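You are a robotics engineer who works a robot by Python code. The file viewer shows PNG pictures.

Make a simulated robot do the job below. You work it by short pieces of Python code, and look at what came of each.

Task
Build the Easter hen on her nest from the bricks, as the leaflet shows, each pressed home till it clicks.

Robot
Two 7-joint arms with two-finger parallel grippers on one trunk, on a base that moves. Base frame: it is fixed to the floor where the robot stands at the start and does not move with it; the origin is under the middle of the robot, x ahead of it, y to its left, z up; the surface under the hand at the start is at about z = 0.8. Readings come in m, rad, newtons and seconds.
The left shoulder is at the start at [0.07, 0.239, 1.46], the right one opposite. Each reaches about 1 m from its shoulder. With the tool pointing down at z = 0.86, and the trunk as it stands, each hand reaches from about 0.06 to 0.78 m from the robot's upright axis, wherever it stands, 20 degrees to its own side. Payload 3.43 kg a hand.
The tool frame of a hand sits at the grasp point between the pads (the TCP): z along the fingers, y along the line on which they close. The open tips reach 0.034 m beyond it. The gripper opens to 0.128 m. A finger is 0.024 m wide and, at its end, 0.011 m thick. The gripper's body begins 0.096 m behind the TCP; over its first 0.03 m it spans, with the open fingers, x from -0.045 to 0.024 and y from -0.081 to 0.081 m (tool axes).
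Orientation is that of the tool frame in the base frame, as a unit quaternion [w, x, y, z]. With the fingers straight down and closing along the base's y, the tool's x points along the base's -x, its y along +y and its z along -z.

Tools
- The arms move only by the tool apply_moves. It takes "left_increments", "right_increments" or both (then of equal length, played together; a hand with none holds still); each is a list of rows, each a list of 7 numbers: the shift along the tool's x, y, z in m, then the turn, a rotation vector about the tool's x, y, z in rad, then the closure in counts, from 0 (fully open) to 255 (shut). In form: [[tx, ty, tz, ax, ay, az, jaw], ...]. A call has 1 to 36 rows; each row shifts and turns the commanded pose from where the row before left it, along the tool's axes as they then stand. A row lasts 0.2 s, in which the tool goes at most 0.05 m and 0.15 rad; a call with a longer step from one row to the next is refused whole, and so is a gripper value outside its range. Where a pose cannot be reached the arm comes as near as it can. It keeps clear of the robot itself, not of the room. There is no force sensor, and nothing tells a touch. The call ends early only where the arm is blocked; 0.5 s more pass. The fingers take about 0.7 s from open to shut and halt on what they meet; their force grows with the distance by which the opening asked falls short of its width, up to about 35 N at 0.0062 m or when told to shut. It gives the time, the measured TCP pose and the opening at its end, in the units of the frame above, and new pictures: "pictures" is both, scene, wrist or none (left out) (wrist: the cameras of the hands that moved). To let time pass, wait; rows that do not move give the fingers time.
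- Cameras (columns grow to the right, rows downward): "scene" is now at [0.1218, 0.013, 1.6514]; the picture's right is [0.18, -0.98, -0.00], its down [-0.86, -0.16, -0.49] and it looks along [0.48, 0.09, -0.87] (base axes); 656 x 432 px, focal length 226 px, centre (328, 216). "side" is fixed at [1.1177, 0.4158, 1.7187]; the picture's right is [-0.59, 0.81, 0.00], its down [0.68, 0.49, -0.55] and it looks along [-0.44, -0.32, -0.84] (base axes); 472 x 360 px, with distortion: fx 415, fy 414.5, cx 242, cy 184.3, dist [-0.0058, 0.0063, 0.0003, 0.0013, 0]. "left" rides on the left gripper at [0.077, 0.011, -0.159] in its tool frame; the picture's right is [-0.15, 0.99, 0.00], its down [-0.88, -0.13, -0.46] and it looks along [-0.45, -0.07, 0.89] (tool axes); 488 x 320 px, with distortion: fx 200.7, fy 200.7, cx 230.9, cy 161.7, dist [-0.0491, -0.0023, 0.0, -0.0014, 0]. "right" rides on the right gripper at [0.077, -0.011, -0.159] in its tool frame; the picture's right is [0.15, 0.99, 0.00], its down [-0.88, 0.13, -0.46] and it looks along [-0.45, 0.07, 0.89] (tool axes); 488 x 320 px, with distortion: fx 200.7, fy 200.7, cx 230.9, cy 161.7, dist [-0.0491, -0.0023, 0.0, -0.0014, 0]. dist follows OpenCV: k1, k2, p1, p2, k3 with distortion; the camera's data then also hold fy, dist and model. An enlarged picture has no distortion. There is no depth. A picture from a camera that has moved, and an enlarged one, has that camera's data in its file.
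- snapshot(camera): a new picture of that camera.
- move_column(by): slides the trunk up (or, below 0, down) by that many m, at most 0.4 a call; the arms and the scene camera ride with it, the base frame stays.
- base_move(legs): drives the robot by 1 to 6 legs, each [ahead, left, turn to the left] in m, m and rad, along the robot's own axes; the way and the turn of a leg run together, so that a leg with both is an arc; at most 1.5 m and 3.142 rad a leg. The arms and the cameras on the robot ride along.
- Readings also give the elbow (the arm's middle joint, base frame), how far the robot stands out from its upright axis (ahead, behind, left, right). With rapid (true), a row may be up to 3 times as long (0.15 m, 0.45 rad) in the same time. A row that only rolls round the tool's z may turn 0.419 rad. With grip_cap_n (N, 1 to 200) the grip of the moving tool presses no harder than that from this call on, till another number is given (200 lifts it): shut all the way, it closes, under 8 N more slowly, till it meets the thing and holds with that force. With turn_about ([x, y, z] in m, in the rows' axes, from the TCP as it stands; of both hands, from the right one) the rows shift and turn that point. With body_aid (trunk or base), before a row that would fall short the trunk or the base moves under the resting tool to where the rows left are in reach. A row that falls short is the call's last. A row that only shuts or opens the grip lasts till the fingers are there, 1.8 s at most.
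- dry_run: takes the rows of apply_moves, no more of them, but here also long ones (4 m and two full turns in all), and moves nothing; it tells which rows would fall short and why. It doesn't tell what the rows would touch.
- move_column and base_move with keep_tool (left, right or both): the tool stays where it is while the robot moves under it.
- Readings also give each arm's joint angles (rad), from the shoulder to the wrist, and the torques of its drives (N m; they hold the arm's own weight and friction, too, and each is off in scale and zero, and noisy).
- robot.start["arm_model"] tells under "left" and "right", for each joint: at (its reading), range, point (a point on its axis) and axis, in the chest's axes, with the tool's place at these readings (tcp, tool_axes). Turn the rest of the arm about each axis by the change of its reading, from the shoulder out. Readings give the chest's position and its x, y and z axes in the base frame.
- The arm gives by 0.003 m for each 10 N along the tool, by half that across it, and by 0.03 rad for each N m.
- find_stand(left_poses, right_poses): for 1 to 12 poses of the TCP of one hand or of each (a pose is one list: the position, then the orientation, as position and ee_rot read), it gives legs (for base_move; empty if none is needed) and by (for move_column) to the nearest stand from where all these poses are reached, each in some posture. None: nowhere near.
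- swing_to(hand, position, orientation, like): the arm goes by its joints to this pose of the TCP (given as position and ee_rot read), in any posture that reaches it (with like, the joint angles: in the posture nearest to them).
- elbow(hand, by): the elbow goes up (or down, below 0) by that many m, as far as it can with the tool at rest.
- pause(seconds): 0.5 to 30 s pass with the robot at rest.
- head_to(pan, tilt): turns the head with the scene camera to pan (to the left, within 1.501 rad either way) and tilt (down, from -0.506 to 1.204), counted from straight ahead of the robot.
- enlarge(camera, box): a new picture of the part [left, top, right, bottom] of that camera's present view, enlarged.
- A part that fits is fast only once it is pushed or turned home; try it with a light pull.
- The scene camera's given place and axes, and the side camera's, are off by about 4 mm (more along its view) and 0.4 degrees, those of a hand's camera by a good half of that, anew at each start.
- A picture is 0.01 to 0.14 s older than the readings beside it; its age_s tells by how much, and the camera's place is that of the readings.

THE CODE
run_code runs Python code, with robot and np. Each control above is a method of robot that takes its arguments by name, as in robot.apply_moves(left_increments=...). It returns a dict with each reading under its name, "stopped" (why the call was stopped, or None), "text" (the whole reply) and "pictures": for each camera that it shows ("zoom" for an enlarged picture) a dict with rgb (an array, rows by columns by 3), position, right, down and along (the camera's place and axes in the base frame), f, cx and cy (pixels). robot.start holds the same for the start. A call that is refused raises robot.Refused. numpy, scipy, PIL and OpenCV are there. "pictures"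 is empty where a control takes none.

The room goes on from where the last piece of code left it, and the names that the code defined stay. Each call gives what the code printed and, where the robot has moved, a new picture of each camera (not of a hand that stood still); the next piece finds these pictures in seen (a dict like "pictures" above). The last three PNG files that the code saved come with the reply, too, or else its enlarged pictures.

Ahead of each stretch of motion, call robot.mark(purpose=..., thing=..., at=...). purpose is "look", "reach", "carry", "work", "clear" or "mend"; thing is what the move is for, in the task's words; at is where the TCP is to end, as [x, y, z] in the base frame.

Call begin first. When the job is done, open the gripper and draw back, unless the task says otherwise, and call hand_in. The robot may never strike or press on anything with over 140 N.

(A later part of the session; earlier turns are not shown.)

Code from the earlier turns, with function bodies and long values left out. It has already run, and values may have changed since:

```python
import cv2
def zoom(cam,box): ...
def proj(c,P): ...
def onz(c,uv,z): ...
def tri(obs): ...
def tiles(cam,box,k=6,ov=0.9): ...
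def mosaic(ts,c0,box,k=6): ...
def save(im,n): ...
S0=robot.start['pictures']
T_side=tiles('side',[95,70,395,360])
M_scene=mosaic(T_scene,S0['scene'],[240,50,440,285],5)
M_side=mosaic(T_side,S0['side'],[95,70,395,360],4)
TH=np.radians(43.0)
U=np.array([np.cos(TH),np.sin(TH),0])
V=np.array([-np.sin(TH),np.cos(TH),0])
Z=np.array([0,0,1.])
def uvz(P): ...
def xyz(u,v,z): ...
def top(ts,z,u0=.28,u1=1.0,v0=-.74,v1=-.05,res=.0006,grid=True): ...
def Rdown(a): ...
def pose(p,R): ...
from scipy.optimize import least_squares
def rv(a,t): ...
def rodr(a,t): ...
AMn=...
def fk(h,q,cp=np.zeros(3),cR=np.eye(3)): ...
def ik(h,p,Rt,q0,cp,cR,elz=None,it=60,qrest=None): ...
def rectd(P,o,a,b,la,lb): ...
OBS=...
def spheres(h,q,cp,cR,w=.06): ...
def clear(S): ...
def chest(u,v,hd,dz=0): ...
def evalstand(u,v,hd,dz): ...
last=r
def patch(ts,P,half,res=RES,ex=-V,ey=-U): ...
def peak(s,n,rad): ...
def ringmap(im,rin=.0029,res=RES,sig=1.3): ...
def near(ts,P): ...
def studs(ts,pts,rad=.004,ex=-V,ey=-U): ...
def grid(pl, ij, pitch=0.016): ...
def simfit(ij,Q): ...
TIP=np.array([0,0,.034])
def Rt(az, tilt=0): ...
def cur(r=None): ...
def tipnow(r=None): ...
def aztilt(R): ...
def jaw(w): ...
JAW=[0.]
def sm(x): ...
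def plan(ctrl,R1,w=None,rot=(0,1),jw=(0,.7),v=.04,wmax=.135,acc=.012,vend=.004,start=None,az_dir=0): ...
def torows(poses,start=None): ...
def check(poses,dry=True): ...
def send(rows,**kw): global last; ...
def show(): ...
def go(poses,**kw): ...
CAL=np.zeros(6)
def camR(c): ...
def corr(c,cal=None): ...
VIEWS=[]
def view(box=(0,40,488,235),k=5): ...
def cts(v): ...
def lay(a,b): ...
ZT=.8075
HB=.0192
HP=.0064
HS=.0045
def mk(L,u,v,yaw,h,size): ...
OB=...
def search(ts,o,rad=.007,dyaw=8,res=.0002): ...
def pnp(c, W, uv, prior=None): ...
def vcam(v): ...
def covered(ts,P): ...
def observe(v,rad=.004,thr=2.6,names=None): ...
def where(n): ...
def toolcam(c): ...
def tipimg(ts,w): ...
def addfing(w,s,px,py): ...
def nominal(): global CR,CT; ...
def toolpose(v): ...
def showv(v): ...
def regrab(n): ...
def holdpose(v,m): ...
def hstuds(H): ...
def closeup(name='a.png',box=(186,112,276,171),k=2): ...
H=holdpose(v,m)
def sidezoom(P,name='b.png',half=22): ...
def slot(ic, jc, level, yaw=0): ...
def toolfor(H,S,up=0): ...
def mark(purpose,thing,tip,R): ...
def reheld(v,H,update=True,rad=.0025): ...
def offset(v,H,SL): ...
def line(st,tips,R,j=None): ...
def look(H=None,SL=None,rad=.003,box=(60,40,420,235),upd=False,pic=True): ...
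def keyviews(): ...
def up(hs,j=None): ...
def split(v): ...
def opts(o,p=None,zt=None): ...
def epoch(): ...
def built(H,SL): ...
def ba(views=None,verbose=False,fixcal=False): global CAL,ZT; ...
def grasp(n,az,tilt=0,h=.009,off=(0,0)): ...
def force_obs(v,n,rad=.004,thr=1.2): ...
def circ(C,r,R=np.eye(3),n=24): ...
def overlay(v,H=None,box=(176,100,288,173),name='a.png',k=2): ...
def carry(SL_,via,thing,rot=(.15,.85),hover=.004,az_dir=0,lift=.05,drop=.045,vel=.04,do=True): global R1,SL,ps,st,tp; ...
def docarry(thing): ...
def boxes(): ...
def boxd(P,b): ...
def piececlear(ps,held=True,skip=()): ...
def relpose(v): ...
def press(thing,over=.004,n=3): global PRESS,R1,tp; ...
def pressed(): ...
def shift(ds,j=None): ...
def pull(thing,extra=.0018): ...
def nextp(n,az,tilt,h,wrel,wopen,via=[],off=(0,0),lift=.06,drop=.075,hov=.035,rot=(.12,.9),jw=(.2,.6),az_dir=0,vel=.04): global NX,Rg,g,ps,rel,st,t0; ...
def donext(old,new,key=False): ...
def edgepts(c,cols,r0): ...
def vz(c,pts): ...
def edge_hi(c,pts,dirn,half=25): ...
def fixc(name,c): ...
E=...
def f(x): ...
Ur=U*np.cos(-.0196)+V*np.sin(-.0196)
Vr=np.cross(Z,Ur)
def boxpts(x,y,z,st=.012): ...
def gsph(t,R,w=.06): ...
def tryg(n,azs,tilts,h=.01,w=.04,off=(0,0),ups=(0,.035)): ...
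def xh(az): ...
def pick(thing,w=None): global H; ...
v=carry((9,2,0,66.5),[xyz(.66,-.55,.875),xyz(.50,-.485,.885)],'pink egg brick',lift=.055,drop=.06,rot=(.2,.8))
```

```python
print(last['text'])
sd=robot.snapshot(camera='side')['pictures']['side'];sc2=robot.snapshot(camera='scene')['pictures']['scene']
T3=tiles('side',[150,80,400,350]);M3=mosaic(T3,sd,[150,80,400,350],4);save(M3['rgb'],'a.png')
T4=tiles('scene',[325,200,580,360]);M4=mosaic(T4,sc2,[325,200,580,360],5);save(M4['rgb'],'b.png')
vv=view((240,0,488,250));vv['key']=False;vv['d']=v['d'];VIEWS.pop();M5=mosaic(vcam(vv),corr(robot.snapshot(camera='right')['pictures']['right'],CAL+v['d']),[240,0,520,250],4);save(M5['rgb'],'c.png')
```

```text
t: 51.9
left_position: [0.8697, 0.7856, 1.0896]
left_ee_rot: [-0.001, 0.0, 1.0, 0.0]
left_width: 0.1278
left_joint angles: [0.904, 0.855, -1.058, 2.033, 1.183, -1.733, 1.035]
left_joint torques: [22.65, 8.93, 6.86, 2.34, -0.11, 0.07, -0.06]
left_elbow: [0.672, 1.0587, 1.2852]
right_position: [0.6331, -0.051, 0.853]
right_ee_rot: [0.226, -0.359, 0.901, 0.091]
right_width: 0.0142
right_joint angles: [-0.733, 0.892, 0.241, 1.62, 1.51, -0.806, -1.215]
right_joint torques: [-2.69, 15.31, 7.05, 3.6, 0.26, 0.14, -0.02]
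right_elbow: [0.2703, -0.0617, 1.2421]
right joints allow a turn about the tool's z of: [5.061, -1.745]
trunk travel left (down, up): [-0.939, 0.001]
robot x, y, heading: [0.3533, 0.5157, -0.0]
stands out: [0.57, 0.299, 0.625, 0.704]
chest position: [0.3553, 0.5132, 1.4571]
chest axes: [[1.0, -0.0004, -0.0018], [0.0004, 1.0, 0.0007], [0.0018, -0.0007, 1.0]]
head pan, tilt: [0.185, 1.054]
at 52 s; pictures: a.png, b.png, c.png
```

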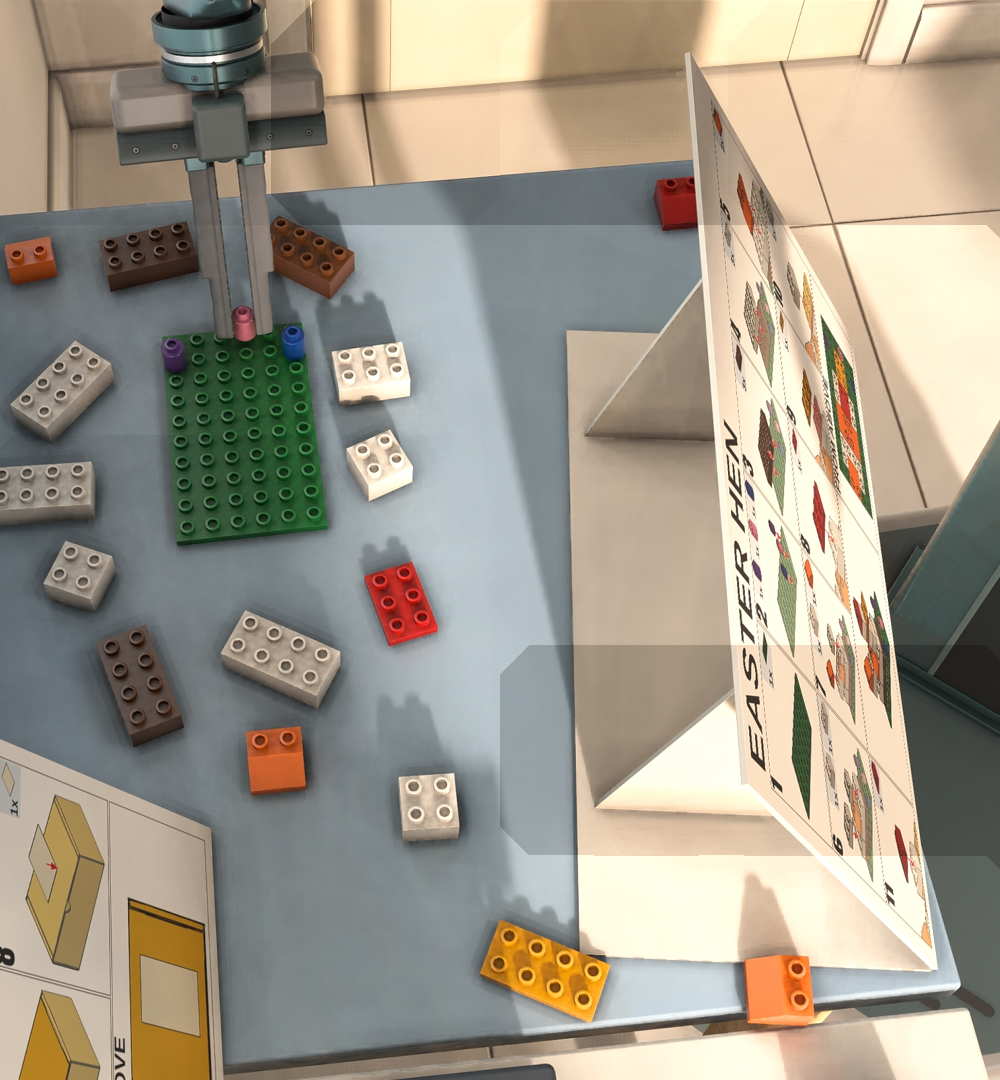

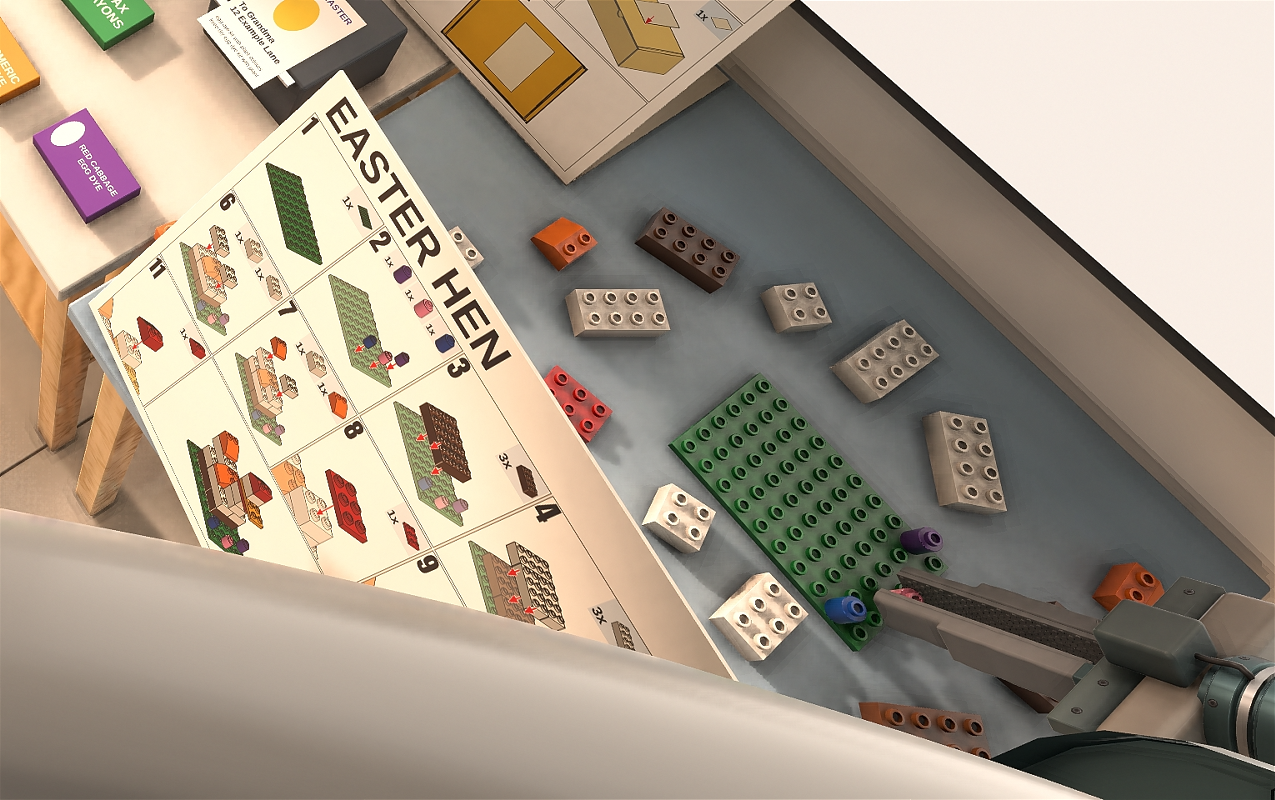

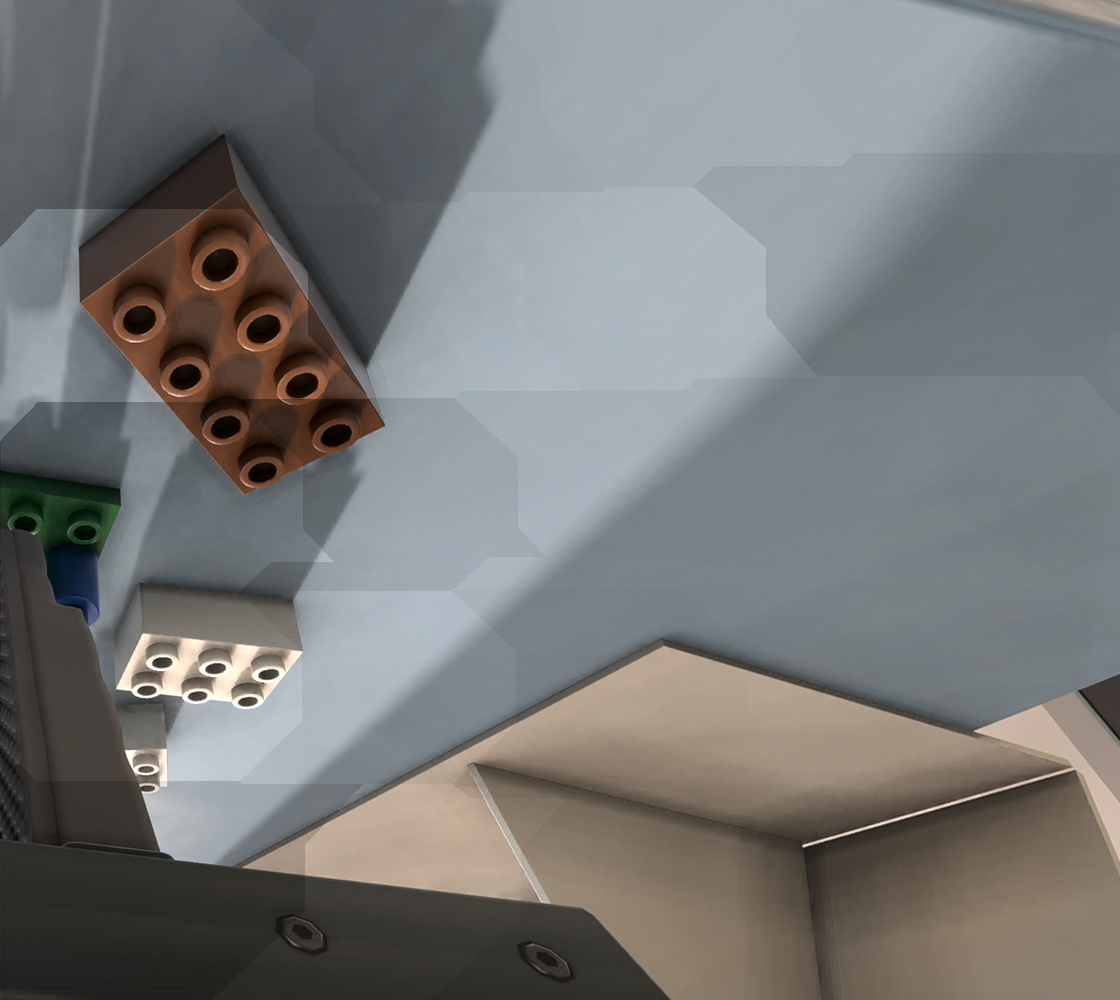

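```python
PL0=OB['plate1']
def fixside(c): return fixc('side',c)
M3c=fixside(M3);Msc=fixside(M_side);M4c=fixc('sc1',M4);Z0=ZT-HP-HS
f3=lambda a:(uvz(a)*1000).round(1)
print('old base corners',[f3(onz(Msc,p,Z0+.003)) for p in[(639,314),(729,902),(1060,866)]])
print('new base corners',[f3(onz(M3c,p,Z0+.003)) for p in[(567,331),(580,951),(935,968)]],f3(onz(M5,(663,644),Z0+.003)),f3(onz(M5,(1075,770),Z0+.003)))
print('old top',[f3(onz(Msc,p,1.0673)) for p in[(720,26),(860,695)]],'new top',[f3(onz(M3c,p,1.0673)) for p in[(688,54),(744,782)]],f3(onz(M4c,(343,71),1.0673)),tri([(M3c,(744,782)),(M4c,(343,71))]))
print('table far edge',[f3(onz(M3c,p,Z0)) for p in[(225,1062),(600,1022),(957,988)]],'left edge',f3(onz(Msc,(943,199),Z0)),f3(onz(Msc,(1180,1025),Z0)))
print('old ribs',[f3(onz(Msc,p,Z0+.003)) for p in[(668,410),(725,762)]],'new',[f3(onz(M3c,p,Z0+.003)) for p in[(585,435),(597,806)]])
T3c=[fixside(t) for t in T3]
save(top(T3c,Z0+HB+HS,.80,.96,-.42,-.08,.0003),'a.png')
for n,(u_,v_,y) in dict(oC=(.893,-.2,86),yel=(.872,-.337,64),reds=(.362,-.15,180)).items():
    o=dict(OB[n],p=np.r_[xyz(u_,v_,0)[:2],TH+np.radians(y)]);p,s=search(T3c,o,.009,10);print(n,where(n),'->',f3(np.r_[p[:2],0]),np.degrees(p[2]-TH),s)
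z=zoom('side',[315,305,375,350]);save(cv2.resize(z['rgb'],None,fx=2,fy=2,interpolation=cv2.INTER_CUBIC),'b.png')
z=zoom('left',[20,55,110,145]);save(cv2.resize(z['rgb'],None,fx=2,fy=2,interpolation=cv2.INTER_CUBIC),'c.png');zl=z
```

```text
old base corners [array([ 396. , -328.2,  802. ]), array([ 816.2, -335.4,  802. ]), array([ 818.3, -145.1,  802. ])]
new base corners [array([ 457. , -234.6,  802. ]), array([ 869.6, -305.2,  802. ]), array([ 901.7, -115.7,  802. ])] [ 457.3 -250.3  802. ] [491.7 -58.5 802. ]
old top [array([ 402.5, -289.9, 1067.3]), array([ 817.4, -297.8, 1067.3])] new top [array([ 467.7, -196.5, 1067.3]), array([ 878.4, -267.4, 1067.3])] [ 876.1 -278.4 1067.3] (array([0.82682434, 0.39958538, 1.07398532]), [array([-7.8, -7.5]), array([-7.2, -1.8])])
table far edge [array([ 903.2, -501.8,  799. ]), array([ 907. , -301.2,  799. ]), array([ 912.8, -106. ,  799. ])] left edge [314.3 -90.7 799. ] [ 911.4 -103.9  799. ]
old ribs [array([ 479.3, -320.1,  802. ]), array([ 733.1, -323.8,  802. ])] new [array([ 541.4, -238.6,  802. ]), array([ 790.1, -280. ,  802. ])]
oC ([866.4, -218.5], 102.0) -> [ 890.4 -204.8    0. ] 96.00000000000001 2.618411
yel ([860.2, -336.7], 72.0) -> [ 869.6 -340.4    0. ] 60.00000000000001 3.5553827
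reds ([362.64, -149.91], 179.58) -> [ 358.8 -151.8    0. ] 170.5 2.148188
at 52 s; pictures: a.png, b.png, c.png
```

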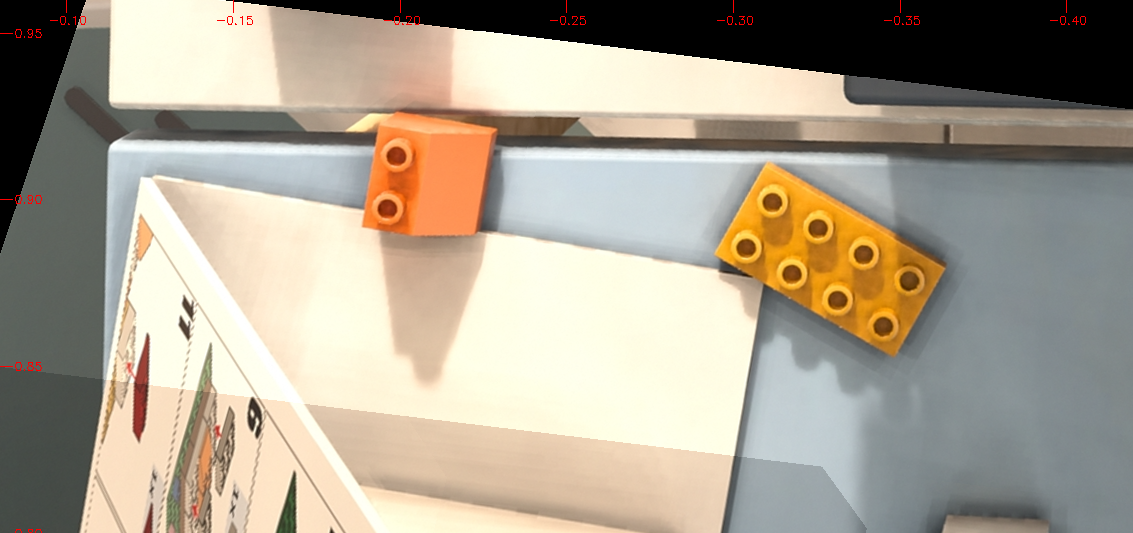

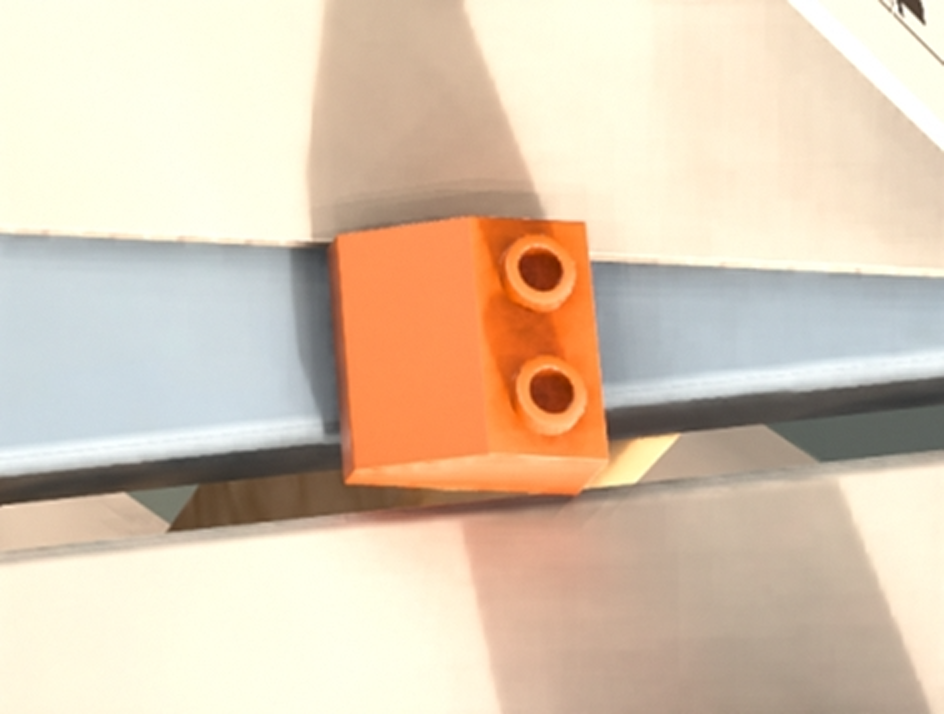

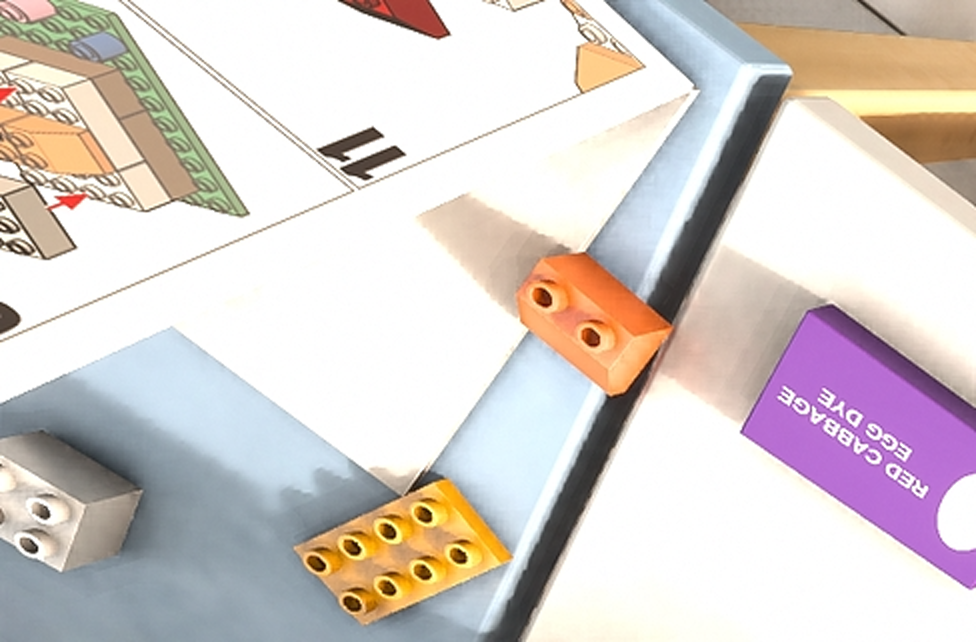

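```python
def calib_fixed(ts,names,x0=np.zeros(6),rad=.014):
    tc=[corr(t,x0) for t in ts];p,s=search(tc,dict(OB['plate'],L=OB['plate']['L'][:60],hz=OB['plate']['hz'][:60]),rad,1);d=np.r_[p[:2]-OB['plate']['p'][:2],0];print('shift',f3(d),s)
    W=np.vstack([opts(OB[n])[OB[n]['vis']] for n in names]);x=x0
    for it,rr in enumerate((.003,.002)):
        Q,s=studs(tc,W+(d if it==0 else 0),rr);ok=s>2.3;uv=proj(tc[0],Q[ok]);x=pnp(ts[0],W[ok],uv);tc=[corr(t,x) for t in ts]
        print(ok.sum(),len(W),np.median(np.linalg.norm(proj(tc[0],W[ok])-uv,axis=1)).round(2),x.round(4))
    return x
XS=calib_fixed(T3,['plate','brA','brB','brC','wA','wB','wC','oB','w23','w22B'])
XC=calib_fixed(T4,['plate','brC','wA','wB','wC','oB','w23','w22B'],np.array([0.0036,0.0091,0.0004,-0.002,-0.0011,0.0008]),.007)
fixside=lambda c:corr(c,XS)
M3c=fixside(M3);Msc=fixside(M_side);M4c=corr(M4,XC);T3c=[fixside(t) for t in T3]
OLD=np.array([onz(Msc,p,Z0+.003) for p in[(639,314),(729,902),(1060,866)]]);NEW=np.array([onz(M3c,p,Z0+.003) for p in[(567,331),(580,951),(935,968)]])
print('old base',f3(OLD).tolist(),'new',f3(NEW).tolist())
a=tri([(M3c,(744,782)),(M4c,(343,71))]);print('new top far',f3(a[0]),a[1]);ZTOP=a[0][2]
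OT=np.array([onz(Msc,p,ZTOP) for p in[(720,26),(860,695)]]);NT=np.array([onz(M3c,p,ZTOP) for p in[(688,54),(744,782)]]);print('old top',f3(OT).tolist(),'new top',f3(NT).tolist())
print('table far edge',[f3(onz(M3c,p,Z0)) for p in[(225,1062),(600,1022),(957,988)]],'left edge',f3(onz(Msc,(943,199),Z0)))
E[0]=(fixside(S0['side']),E[0][1]);s=least_squares(f,[-.68,.93,-.02]);print('pane',s.x,np.abs(s.fun).max())
print('mailer top',f3(tri([(fixc('sc0',M_scene),(604,243)),(Msc,(31,701))])[0]))
for n,(u_,v_,y) in dict(oC=(.903,-.22,82),yel=(.872,-.35,60),reds=(.362,-.15,180),w22A=(.555,-.395,19),w22C=(.78,-.395,-3),redp=(.652,-.395,11),oA=(.352,-.612,7)).items():
    o=dict(OB[n],p=np.r_[xyz(u_,v_,0)[:2],TH+np.radians(y)]);p,s=search(T3c if n!='oA' else [fixside(t) for t in T_side],o,.011,8);print(n,where(n),'->',f3(np.r_[p[:2],0]),np.degrees(p[2]-TH).round(1),s)
save(top(T3c,Z0+HB+HS,.3,.96,-.64,-.02,.0006),'a.png')
```

```text
shift [-1.6  8.2  0. ] 3.503696
115 120 0.22 [-0.0019  0.0024 -0.0035 -0.     -0.0054  0.0016]
115 120 0.21 [-0.0019  0.0024 -0.0035 -0.0001 -0.0054  0.0016]
shift [-3.8  1.8  0. ] 4.630815
101 104 0.13 [ 0.0036  0.0048 -0.0019 -0.0019 -0.0043  0.0003]
101 104 0.13 [ 0.0036  0.0048 -0.0019 -0.0019 -0.0043  0.0003]
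old base [[396.9, -343.2, 802.0], [816.8, -350.6, 802.0], [819.4, -160.6, 802.0]] new [[458.2, -249.8, 802.0], [870.2, -320.4, 802.0], [902.7, -131.3, 802.0]]
new top far [ 877.5 -280.5 1064.2] [array([-0.7, -0.7]), array([-0.7, -0.2])]
old top [[400.2, -302.7, 1064.2], [816.4, -310.8, 1064.2]] new top [[466.2, -209.2, 1064.2], [877.8, -280.3, 1064.2]]
table far edge [array([ 903.4, -517.1,  799. ]), array([ 907.6, -316.4,  799. ]), array([ 913.8, -121.7,  799. ])] left edge [ 316.7 -106.3  799. ]
pane [-0.66703397  0.94867483 -0.02156861] 0.4441395483759204
mailer top [ 774.9 -666.3 1064.5]
oC ([866.4, -218.5], 102.0) -> [ 904.8 -220.6    0. ] 80.0 4.906764
yel ([860.2, -336.7], 72.0) -> [ 878.2 -341.6    0. ] 60.0 4.8294215
reds ([362.64, -149.91], 179.58) -> [ 362.2 -149.8    0. ] 179.5 3.0571833
w22A ([552.72, -390.98], 20.84) -> [ 552.8 -391.     0. ] 19.5 4.3965707
w22C ([782.08, -391.9], -2.91) -> [ 782.  -391.8    0. ] -3.0 4.707178
redp ([651.4, -390.9], 11.5) -> [ 649.4 -390.     0. ] 11.5 4.207933
oA ([351.5, -612.39], 7.47) -> [ 351.2 -612.6    0. ] 7.5 4.576934
at 52 s; pictures: a.png
```

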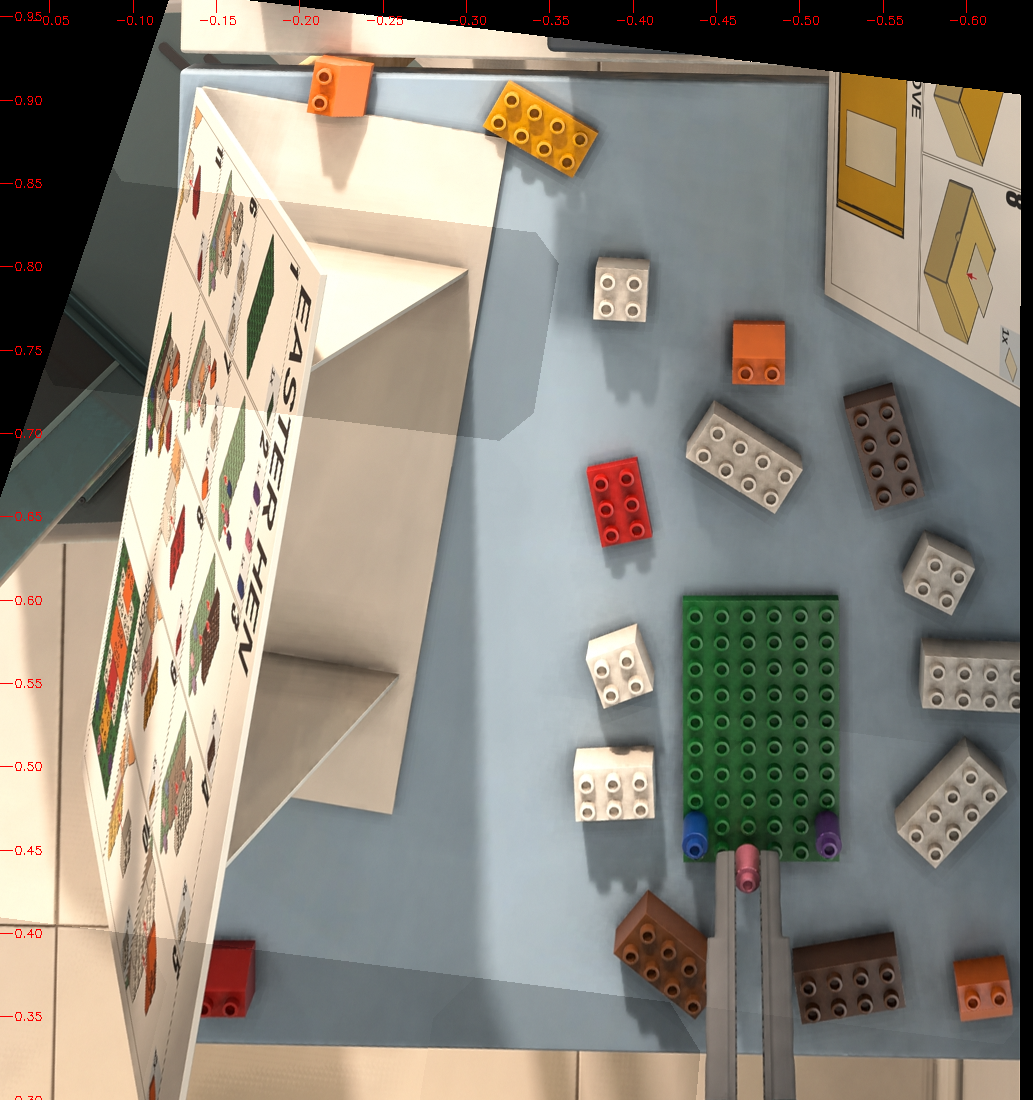

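```python
for n,(u_,v_,y) in dict(oC=(.9048,-.2206,80),yel=(.8782,-.3416,60)).items():
    OB[n]['p']=np.r_[xyz(u_,v_,0)[:2],TH+np.radians(y)];OB[n]['p0']=OB[n]['p'].copy()
    for w_ in VIEWS:w_['obs']=[a for a in w_['obs'] if a[0]!=n]
OB['redp']['p'][:2]=xyz(.6494,-.39,0)[:2]
OBS['pane']=(xyz(.5,-.662,.925)-Ur*1.0,Ur,Z,2.5,1.2);OBS['paneB']=(xyz(.5,-.662,.925)-Ur*1.0,Ur,-Vr,2.5,.05)
def henobs(T):
    a=T[1]-T[0];L=np.linalg.norm(a);a/=L;n=np.cross(Z,a);b=-.497*n+.868*Z;return (T[0]-b*.302-a*.002,a,b,L+.004,.304)
OBS['hen']=henobs(NT)
print(len(VIEWS),VIEWS[-1] is v)
ims=[patch([toolcam(c) for c in w_['raw']],H['t']+H['R'][:,2]*.01,.016,.00005,ex=np.array([0,1.,0]),ey=np.array([-1.,0,0]))[0] for w_ in VIEWS[-2:]]
save(np.clip(np.hstack(ims)*1.5,0,255).astype(np.uint8),'c.png')
d=press('pink egg brick',over=.0035)
```

```text
15 True
t 53.2 tip [ 443.42 -469.66  814.58] az,tilt,roll [180.98  28.36   0.04] w 0.0142 elbow [ 0.15 -0.23  1.24] q [-0.709, 0.887, 0.223, 1.59, 1.518, -0.813, -1.246] tq [-2.98, 13.47, 5.46, 2.19, -0.15, 0.09, -0.01]
loose 40 tip [ 443.81 -469.37  815.59] [181.02  28.33   0.11] med px 0.16
plate 21 tip [ 443.63 -468.82  815.53] [180.88  28.35   0.05] med px 0.24
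held studs shift [[0.08, -0.06]] [4.2]
PRESSED piece - seat [ 0.33  0.01 -0.25] turn [ 0.13 -0.07  0.08]
at 53 s; pictures: scene, right, side, c.png, a.png
```

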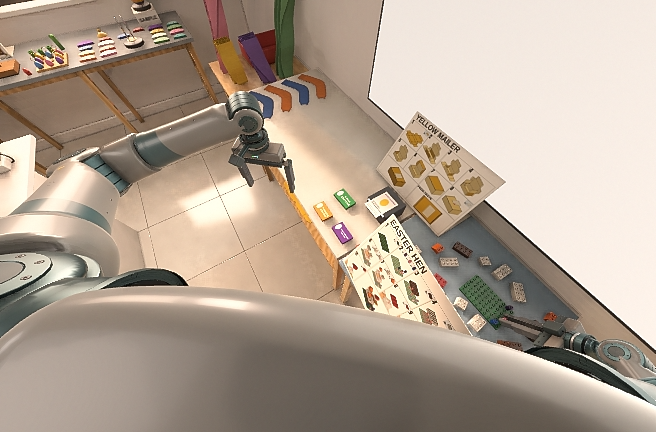

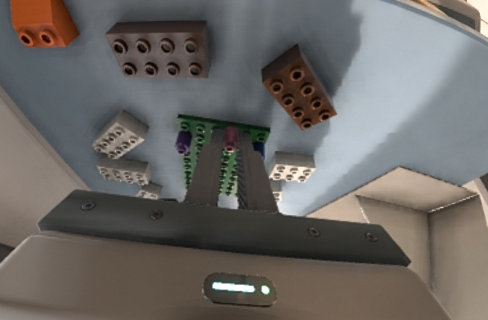

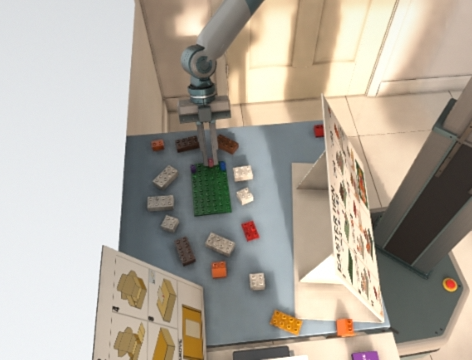

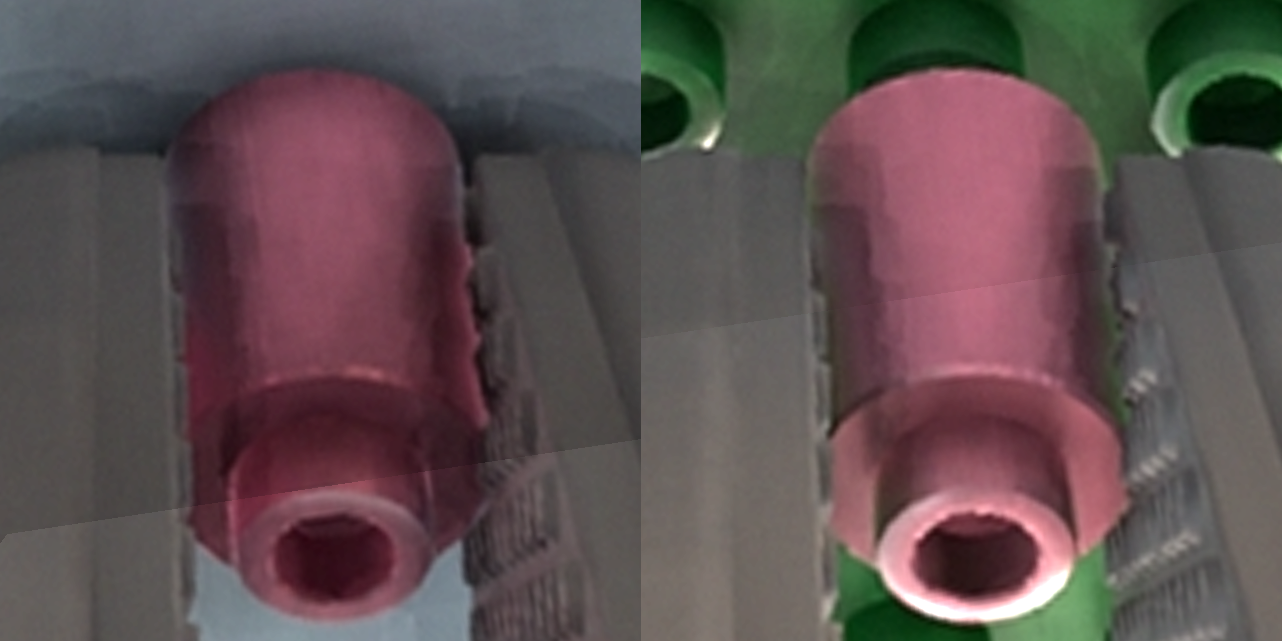

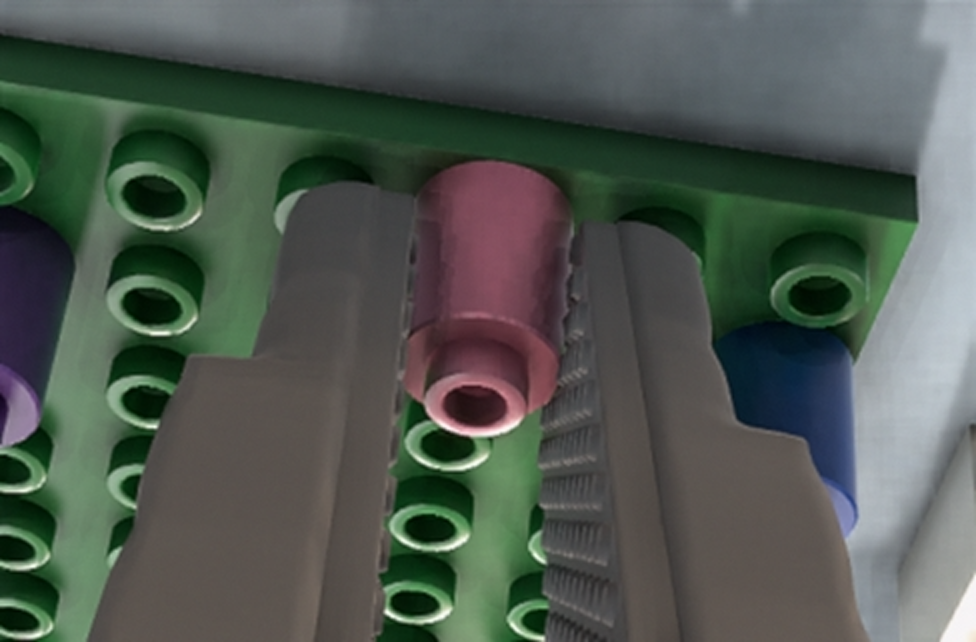

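```python
def check(poses,dry=True,start=None,q0=None,ret=False,quiet=False,skip=()):
    q=np.array(last['right_joint angles'] if q0 is None else q0);cp=np.array(last['chest position']);cR=np.array(last['chest axes']).T;best={};Q=[q];rg=AMn['right']['rg'];emax=0
    for m,(p,R,j) in enumerate(poses):
        q,e=ik('right',p,R,q,cp,cR,it=15);Q.append(q);emax=max(emax,e);S=spheres('right',q,cp,cR,.128*(1-j/255))
        for k,o in OBS.items():
            if k in skip:continue
            d=rectd(S[:,:3],*o)-S[:,3];i=d.argmin()
            if k not in best or d[i]<best[k][0]:best[k]=(round(float(d[i]),3),m,int(i))
    Q=np.array(Q);mg=np.minimum(Q-rg[:,0],rg[:,1]-Q).min(0);res=dict(clear={k:b for k,b in best.items() if b[0]<.08},margin=mg.round(2),q6=np.abs(Q[:,5]).min().round(2),step=np.abs(np.diff(Q,axis=0)).max().round(2),err=round(emax,4),q=q,Q=Q)
    res['ok']=bool(mg.min()>.2 and res['q6']>.35 and emax<.002 and min(b[0] for b in best.values())>.015)
    if not quiet:print('rows',len(poses),'OK' if res['ok'] else 'NOT OK','clear',res['clear'],'margin',res['margin'],'min|q6|',res['q6'],'step',res['step'],'err',res['err'],'q',q.round(2),'elbow',uvz(fk('right',q,cp,cR)[2][3]).round(2))
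    CHK.update(res);return res
CHK={}
pull('pink egg brick',.0015)
# grip on the leaflet's top edge
def henR(T):
    a=T[1]-T[0];a/=np.linalg.norm(a);n=np.cross(Z,a);b=-.497*n+.868*Z;return np.stack([-a,np.cross(-b,-a),-b],1),b
Rh,bh=henR(NT);gh=NT.mean(0)-bh*.045;print(aztilt(Rh),f3(gh))
p,R=PRESS['o']['loose'];st=(p,R);t0=p+R@TIP;j=JAW[0];JAW[0]=jaw(.02)
ps=plan([t0+Z*.02-.005*U,t0+Z*.07-.015*U,xyz(.55,-.42,1.05),gh+bh*.13,gh+bh*.075],Rh,w=.045,rot=(.12,.8),jw=(.2,.5),start=st);JAW[0]=j
check(ps);print(CHK['Q'].round(2))
```

```text
t 54.0 tip [ 443.23 -468.49  817.23] az,tilt,roll [181.03  28.19   0.22] w 0.0142 elbow [ 0.16 -0.23  1.24] q [-0.717, 0.89, 0.229, 1.6, 1.513, -0.812, -1.236] tq [-3.02, 15.46, 7.52, 3.78, 0.41, 0.01, -0.01]
loose 40 tip [ 443.31 -468.72  816.79] [181.01  28.22   0.13] med px 0.17
plate 16 tip [ 443.71 -468.84  815.46] [180.9   28.53   0.02] med px 0.29
held studs shift [[0.11, -0.05]] [4.3]
PULL: hand rose (mm) against {'loose': np.float64(1.2), 'plate': np.float64(-0.07)}
(np.float64(170.19437358935429), np.float64(-9.044461359267383e-16), np.float64(29.801719284903587)) [ 675.8 -222.7 1025.1]
rows 16 NOT OK clear {'hen': (0.036, 15, 604)} margin [0.05 0.47 2.07 0.16 0.87 0.88 1.77] min|q6| 0.68 step 0.18 err 0.0 q [-1.11  2.1   0.47  2.35  1.87 -0.68  0.25] elbow [ 0.41 -0.5   1.54]
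[[-0.72  0.89  0.23  1.6   1.51 -0.81 -1.24]
 [-0.73  0.9   0.24  1.61  1.52 -0.82 -1.22]
 [-0.79  0.92  0.3   1.66  1.53 -0.82 -1.2 ]
 [-0.88  0.95  0.38  1.74  1.54 -0.84 -1.14]
 [-0.94  1.01  0.43  1.85  1.5  -0.87 -0.96]
 [-0.97  1.09  0.47  1.94  1.47 -0.94 -0.79]
 [-0.97  1.17  0.5   2.01  1.48 -1.01 -0.63]
 [-0.95  1.26  0.5   2.06  1.52 -1.08 -0.49]
 [-0.91  1.36  0.47  2.09  1.59 -1.13 -0.36]
 [-0.88  1.49  0.43  2.12  1.69 -1.13 -0.25]
 [-0.87  1.63  0.39  2.14  1.81 -1.08 -0.17]
 [-0.9   1.76  0.39  2.17  1.91 -1.02 -0.11]
 [-0.94  1.86  0.42  2.2   1.99 -0.97 -0.04]
 [-0.97  1.94  0.45  2.28  1.99 -0.89  0.07]
 [-1.02  2.03  0.47  2.33  1.95 -0.79  0.17]
 [-1.08  2.08  0.47  2.35  1.9  -0.71  0.23]
 [-1.11  2.1   0.47  2.35  1.87 -0.68  0.25]]
at 54 s; pictures: scene, side, 609_zoom.png, 610_zoom.png, 611_zoom.png
```

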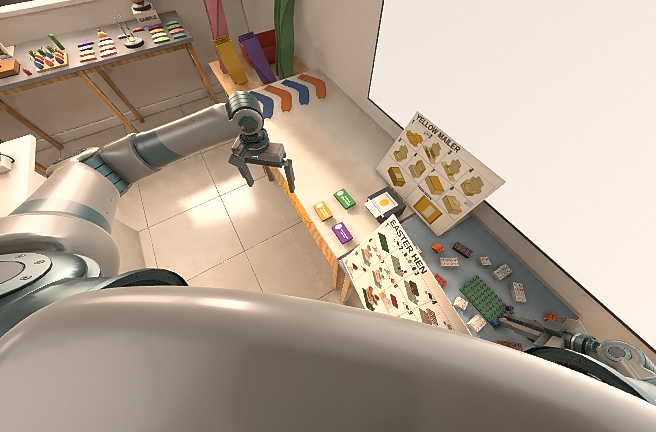

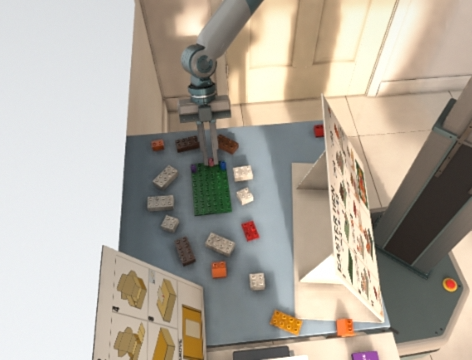

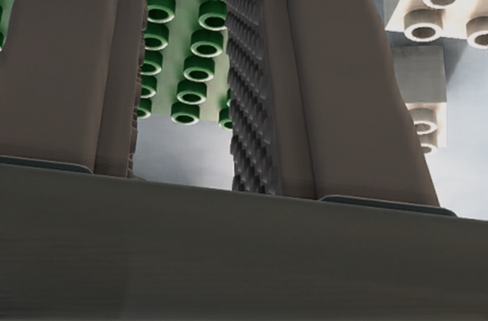

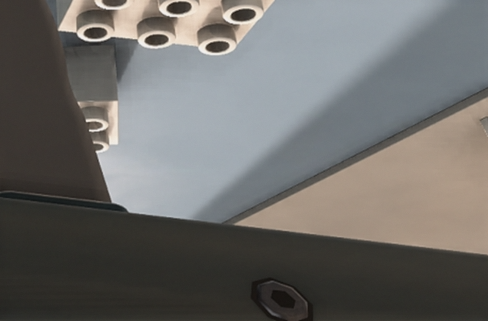

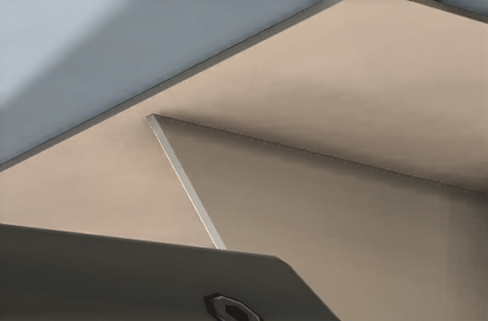

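```python
def henR(T,lean=0,side=1):
    a=T[1]-T[0];a/=np.linalg.norm(a);n=np.cross(Z,a);b=-.497*n+.868*Z
    l=np.radians(lean);z=-(b*np.cos(l)+a*np.sin(l));x=side*(-a*np.cos(l)+b*np.sin(l));return np.stack([x,np.cross(z,x),z],1),b,a
TT=OT+.005*V
def dragposes(g,R,n=10):
    a0=np.arctan2(*(NT[1]-NT[0])[[1,0]]);a1=np.arctan2(*(TT[1]-TT[0])[[1,0]]);c0=NT.mean(0);c1=TT.mean(0);out=[]
    for s in sm(np.linspace(0,1,n+1)[1:]):
        Rz=rv(Z,(a1-a0)*s);R1=Rz@R;t=c0+(c1-c0)*s+Rz@(g-c0);out.append((t-R1@TIP,R1,255.))
    return out
q00=np.array(last['right_joint angles']);j=JAW[0];JAW[0]=jaw(.02)
for lean in (-20,0,20,35,50):
  for s_ in (.5,.65):
    Rh,bh,ah=henR(NT,lean);gh=NT[0]+(NT[1]-NT[0])*s_-bh*.035
    for via in (xyz(.55,-.42,1.05),xyz(.66,-.46,.93)):
        ps=plan([t0+Z*.02-.005*U,t0+Z*.07-.015*U,via,gh+bh*.12,gh+bh*.07],Rh,w=.045,rot=(.12,.8),jw=(.2,.5),start=st)
        r1=check(ps,quiet=True);r2=check([(gh-Rh@TIP,Rh,200)]+dragposes(gh,Rh),q0=r1['q'],quiet=True,skip=('hen',))
        print(lean,s_,uvz(via)[0].round(2),r1['ok'],r2['ok'],np.minimum(r1['margin'],r2['margin']),min(r1['q6'],r2['q6']),r1['clear'],r2['clear'],r2['q'].round(2))
JAW[0]=j
```

```text
-20 0.5 0.55 False False [0.02 0.37 1.98 0.04 1.08 0.91 1.73] 0.01 {'hen': (0.037, 15, 698)} {} [-0.99  2.19 -0.2   2.3   0.45  0.14  1.18]
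-20 0.5 0.66 False False [0.29 1.29 2.2  0.04 1.25 0.76 1.77] 0.81 {'hen': (0.037, 16, 698)} {} [-0.54  1.26  0.04  2.3   1.6  -1.09 -0.14]
-20 0.65 0.55 False False [0.02 0.31 1.99 0.11 1.01 0.95 1.39] 0.0 {'hen': (0.037, 15, 698)} {} [-1.09  2.26  0.01  2.27  0.24  0.1   1.54]
-20 0.65 0.66 False False [0.29 1.29 2.2  0.12 1.3  0.61 1.77] 0.81 {'hen': (0.037, 16, 698)} {} [-0.12  1.11 -0.23  2.27  1.51 -1.26  0.01]
0 0.5 0.55 False False [0.02 0.14 2.07 0.16 0.87 0.88 1.77] 0.22 {'hen': (0.04, 15, 604)} {} [-1.09  2.19  0.18  2.25  1.99 -0.52 -0.18]
0 0.5 0.66 False False [0.29 1.29 2.11 0.17 1.2  0.27 1.77] 0.81 {'hen': (0.04, 16, 604)} {} [ 0.06  1.1  -0.36  2.25  1.55 -1.63  0.07]
0 0.65 0.55 False False [0.02 0.03 2.02 0.28 0.54 0.9  1.77] 0.26 {'hen': (0.041, 16, 698)} {} [-1.13  2.43  0.2   2.18  2.32 -0.4  -0.35]
0 0.65 0.66 False False [0.29 1.18 2.02 0.28 1.24 0.18 1.77] 0.81 {'hen': (0.04, 16, 604)} {} [ 0.26  0.94 -0.47  2.18  1.51 -1.75  0.15]
20 0.5 0.55 False False [0.02 0.02 2.05 0.34 0.58 0.91 1.77] 0.59 {'hen': (0.039, 16, 682)} {} [-1.13  2.55  0.2   2.13  2.28 -0.65 -0.27]
20 0.5 0.66 False False [0.29 1.22 1.76 0.34 1.09 0.02 1.77] 0.81 {'hen': (0.037, 17, 682)} {} [ 0.47  0.98 -0.78  2.13  1.59 -1.92  0.2 ]
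20 0.65 0.55 False False [0.02 0.02 2.02 0.41 0.44 0.9  1.77] 0.7 {'hen': (0.048, 17, 682)} {} [-1.13  2.55  0.36  2.03  2.33 -0.76 -0.22]
20 0.65 0.66 False False [0.29 1.12 1.67 0.49 1.11 0.02 1.77] 0.81 {'hen': (0.037, 17, 682)} {} [ 0.62  0.85 -0.89  2.02  1.6  -1.94  0.25]
35 0.5 0.55 False False [0.02 0.02 2.07 0.44 0.45 0.84 1.77] 0.81 {'hen': (0.062, 17, 682), 'pane': (0.077, 11, 11)} {} [-1.13  2.55  0.36  2.03  2.24 -0.95 -0.14]
35 0.5 0.66 False False [0.29 1.18 1.3  0.5  0.96 0.02 1.77] 0.81 {'hen': (0.034, 18, 682)} {} [ 0.83  0.91 -1.27  2.01  1.7  -1.93  0.25]
35 0.65 0.55 False False [0.02 0.02 1.97 0.42 0.4  0.8  1.77] 0.81 {'pane': (0.078, 11, 11)} {} [-1.13  2.55  0.48  1.92  2.31 -1.05 -0.14]
35 0.65 0.66 False False [0.29 1.06 1.24 0.61 0.96 0.02 1.77] 0.81 {'hen': (0.034, 18, 682)} {} [ 0.92  0.78 -1.33  1.88  1.73 -1.93  0.26]
50 0.5 0.55 False False [0.02 0.02 1.99 0.44 0.44 0.64 1.77] 0.81 {'pane': (0.076, 10, 11)} {} [-1.13  2.55  0.46  1.94  2.24 -1.19 -0.09]
50 0.5 0.66 False False [0.29 1.05 0.86 0.6  0.83 0.02 1.77] 0.81 {'hen': (0.033, 19, 682)} {} [ 1.1   0.77 -1.7   1.88  1.83 -1.91  0.24]
50 0.65 0.55 False False [0.02 0.02 1.92 0.42 0.38 0.56 1.77] 0.81 {'pane': (0.079, 11, 11)} {} [-1.13  2.55  0.55  1.82  2.32 -1.28 -0.11]
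50 0.65 0.66 False False [0.29 0.92 0.83 0.6  0.8  0.02 1.77] 0.81 {'hen': (0.033, 19, 682)} {} [ 1.16  0.64 -1.73  1.73  1.88 -1.91  0.21]
at 54 s; pictures: none, as the robot has not moved
```

```python
j=JAW[0];JAW[0]=jaw(.02);cand=[]
for lean in (0,8):
  for s_ in (.6,.68):
    Rh,bh,ah=henR(NT,lean);gh=NT[0]+(NT[1]-NT[0])*s_-bh*.04
    for via in (xyz(.66,-.44,.96),xyz(.66,-.44,1.0),xyz(.7,-.44,1.0),xyz(.7,-.42,1.04)):
        ps=plan([t0+Z*.02-.005*U,t0+Z*.07-.015*U,via,gh+bh*.105-.02*V,gh+bh*.06],Rh,w=.045,rot=(.12,.8),jw=(.2,.5),start=st)
        r1=check(ps,quiet=True);r2=check([(gh-Rh@TIP,Rh,200)]+dragposes(gh,Rh),q0=r1['q'],quiet=True,skip=('hen',))
        print(lean,s_,uvz(via).round(2),np.minimum(r1['margin'],r2['margin']),min(r1['q6'],r2['q6']),r1['clear'],r2['clear'],r2['q'].round(2),uvz(fk('right',r1['q'],np.array(last['chest position']))[2][3]).round(2))
JAW[0]=j
```

```text
0 0.6 [ 0.66 -0.44  0.96] [0.29 1.22 2.03 0.24 1.25 0.22 1.77] 0.81 {'hen': (0.029, 16, 698)} {} [ 0.21  0.99 -0.46  2.2   1.52 -1.7   0.13] [ 0.37 -0.41  1.2 ]
0 0.6 [ 0.66 -0.44  1.  ] [0.29 1.24 2.   0.24 1.23 0.24 1.77] 0.81 {'hen': (0.029, 16, 698)} {} [ 0.22  1.01 -0.49  2.2   1.52 -1.67  0.13] [ 0.37 -0.41  1.21]
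0 0.6 [ 0.7  -0.44  1.  ] [0.29 1.23 2.02 0.24 1.24 0.22 1.77] 0.81 {'hen': (0.029, 16, 698)} {} [ 0.21  1.   -0.47  2.2   1.52 -1.69  0.13] [ 0.37 -0.41  1.21]
0 0.6 [ 0.7  -0.42  1.04] [0.28 1.24 2.   0.24 1.22 0.23 1.77] 0.81 {'hen': (0.029, 16, 698)} {} [ 0.23  1.01 -0.5   2.2   1.53 -1.67  0.13] [ 0.37 -0.42  1.21]
0 0.68 [ 0.66 -0.44  0.96] [0.29 1.15 1.99 0.31 1.27 0.19 1.77] 0.81 {'hen': (0.029, 16, 698)} {} [ 0.3   0.91 -0.51  2.16  1.5  -1.75  0.16] [ 0.41 -0.41  1.19]
0 0.68 [ 0.66 -0.44  1.  ] [0.29 1.17 1.97 0.31 1.25 0.21 1.77] 0.81 {'hen': (0.029, 16, 698)} {} [ 0.31  0.93 -0.54  2.16  1.51 -1.72  0.17] [ 0.41 -0.42  1.2 ]
0 0.68 [ 0.7  -0.44  1.  ] [0.29 1.16 1.98 0.31 1.26 0.19 1.77] 0.81 {'hen': (0.029, 16, 698)} {} [ 0.3   0.92 -0.52  2.16  1.5  -1.74  0.16] [ 0.41 -0.41  1.19]
0 0.68 [ 0.7  -0.42  1.04] [0.28 1.17 1.96 0.31 1.24 0.2  1.77] 0.81 {'hen': (0.029, 16, 698)} {} [ 0.32  0.93 -0.55  2.16  1.51 -1.72  0.17] [ 0.41 -0.42  1.2 ]
8 0.6 [ 0.66 -0.44  0.96] [0.29 1.15 1.97 0.32 1.23 0.07 1.77] 0.81 {'hen': (0.028, 16, 682)} {} [ 0.31  0.91 -0.54  2.15  1.52 -1.87  0.17] [ 0.41 -0.41  1.19]
8 0.6 [ 0.66 -0.44  1.  ] [0.29 1.16 1.95 0.32 1.21 0.08 1.77] 0.81 {'hen': (0.028, 16, 682)} {} [ 0.33  0.92 -0.56  2.15  1.53 -1.85  0.17] [ 0.41 -0.42  1.2 ]
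8 0.6 [ 0.7  -0.44  1.  ] [0.29 1.16 1.97 0.32 1.22 0.06 1.77] 0.81 {'hen': (0.028, 17, 682)} {} [ 0.32  0.92 -0.55  2.15  1.52 -1.86  0.17] [ 0.41 -0.42  1.19]
8 0.6 [ 0.7  -0.42  1.04] [0.28 1.17 1.95 0.32 1.21 0.06 1.77] 0.81 {'hen': (0.028, 16, 682)} {} [ 0.33  0.93 -0.56  2.15  1.53 -1.85  0.17] [ 0.41 -0.42  1.2 ]
8 0.68 [ 0.66 -0.44  0.96] [0.29 1.09 1.94 0.39 1.25 0.04 1.77] 0.81 {'hen': (0.028, 16, 682)} {} [ 0.39  0.83 -0.58  2.1   1.5  -1.91  0.2 ] [ 0.45 -0.42  1.18]
8 0.68 [ 0.66 -0.44  1.  ] [0.28 1.1  1.92 0.39 1.24 0.05 1.77] 0.81 {'hen': (0.028, 16, 682)} {} [ 0.4   0.85 -0.6   2.1   1.51 -1.89  0.2 ] [ 0.45 -0.42  1.19]
8 0.68 [ 0.7  -0.44  1.  ] [0.29 1.09 1.94 0.39 1.25 0.03 1.77] 0.81 {'hen': (0.028, 17, 682)} {} [ 0.39  0.84 -0.59  2.1   1.51 -1.9   0.2 ] [ 0.45 -0.42  1.19]
8 0.68 [ 0.7  -0.42  1.04] [0.27 1.1  1.92 0.39 1.23 0.04 1.77] 0.81 {'hen': (0.028, 17, 682)} {} [ 0.41  0.85 -0.61  2.1   1.51 -1.89  0.2 ] [ 0.44 -0.42  1.19]
at 54 s; pictures: none, as the robot has not moved
```

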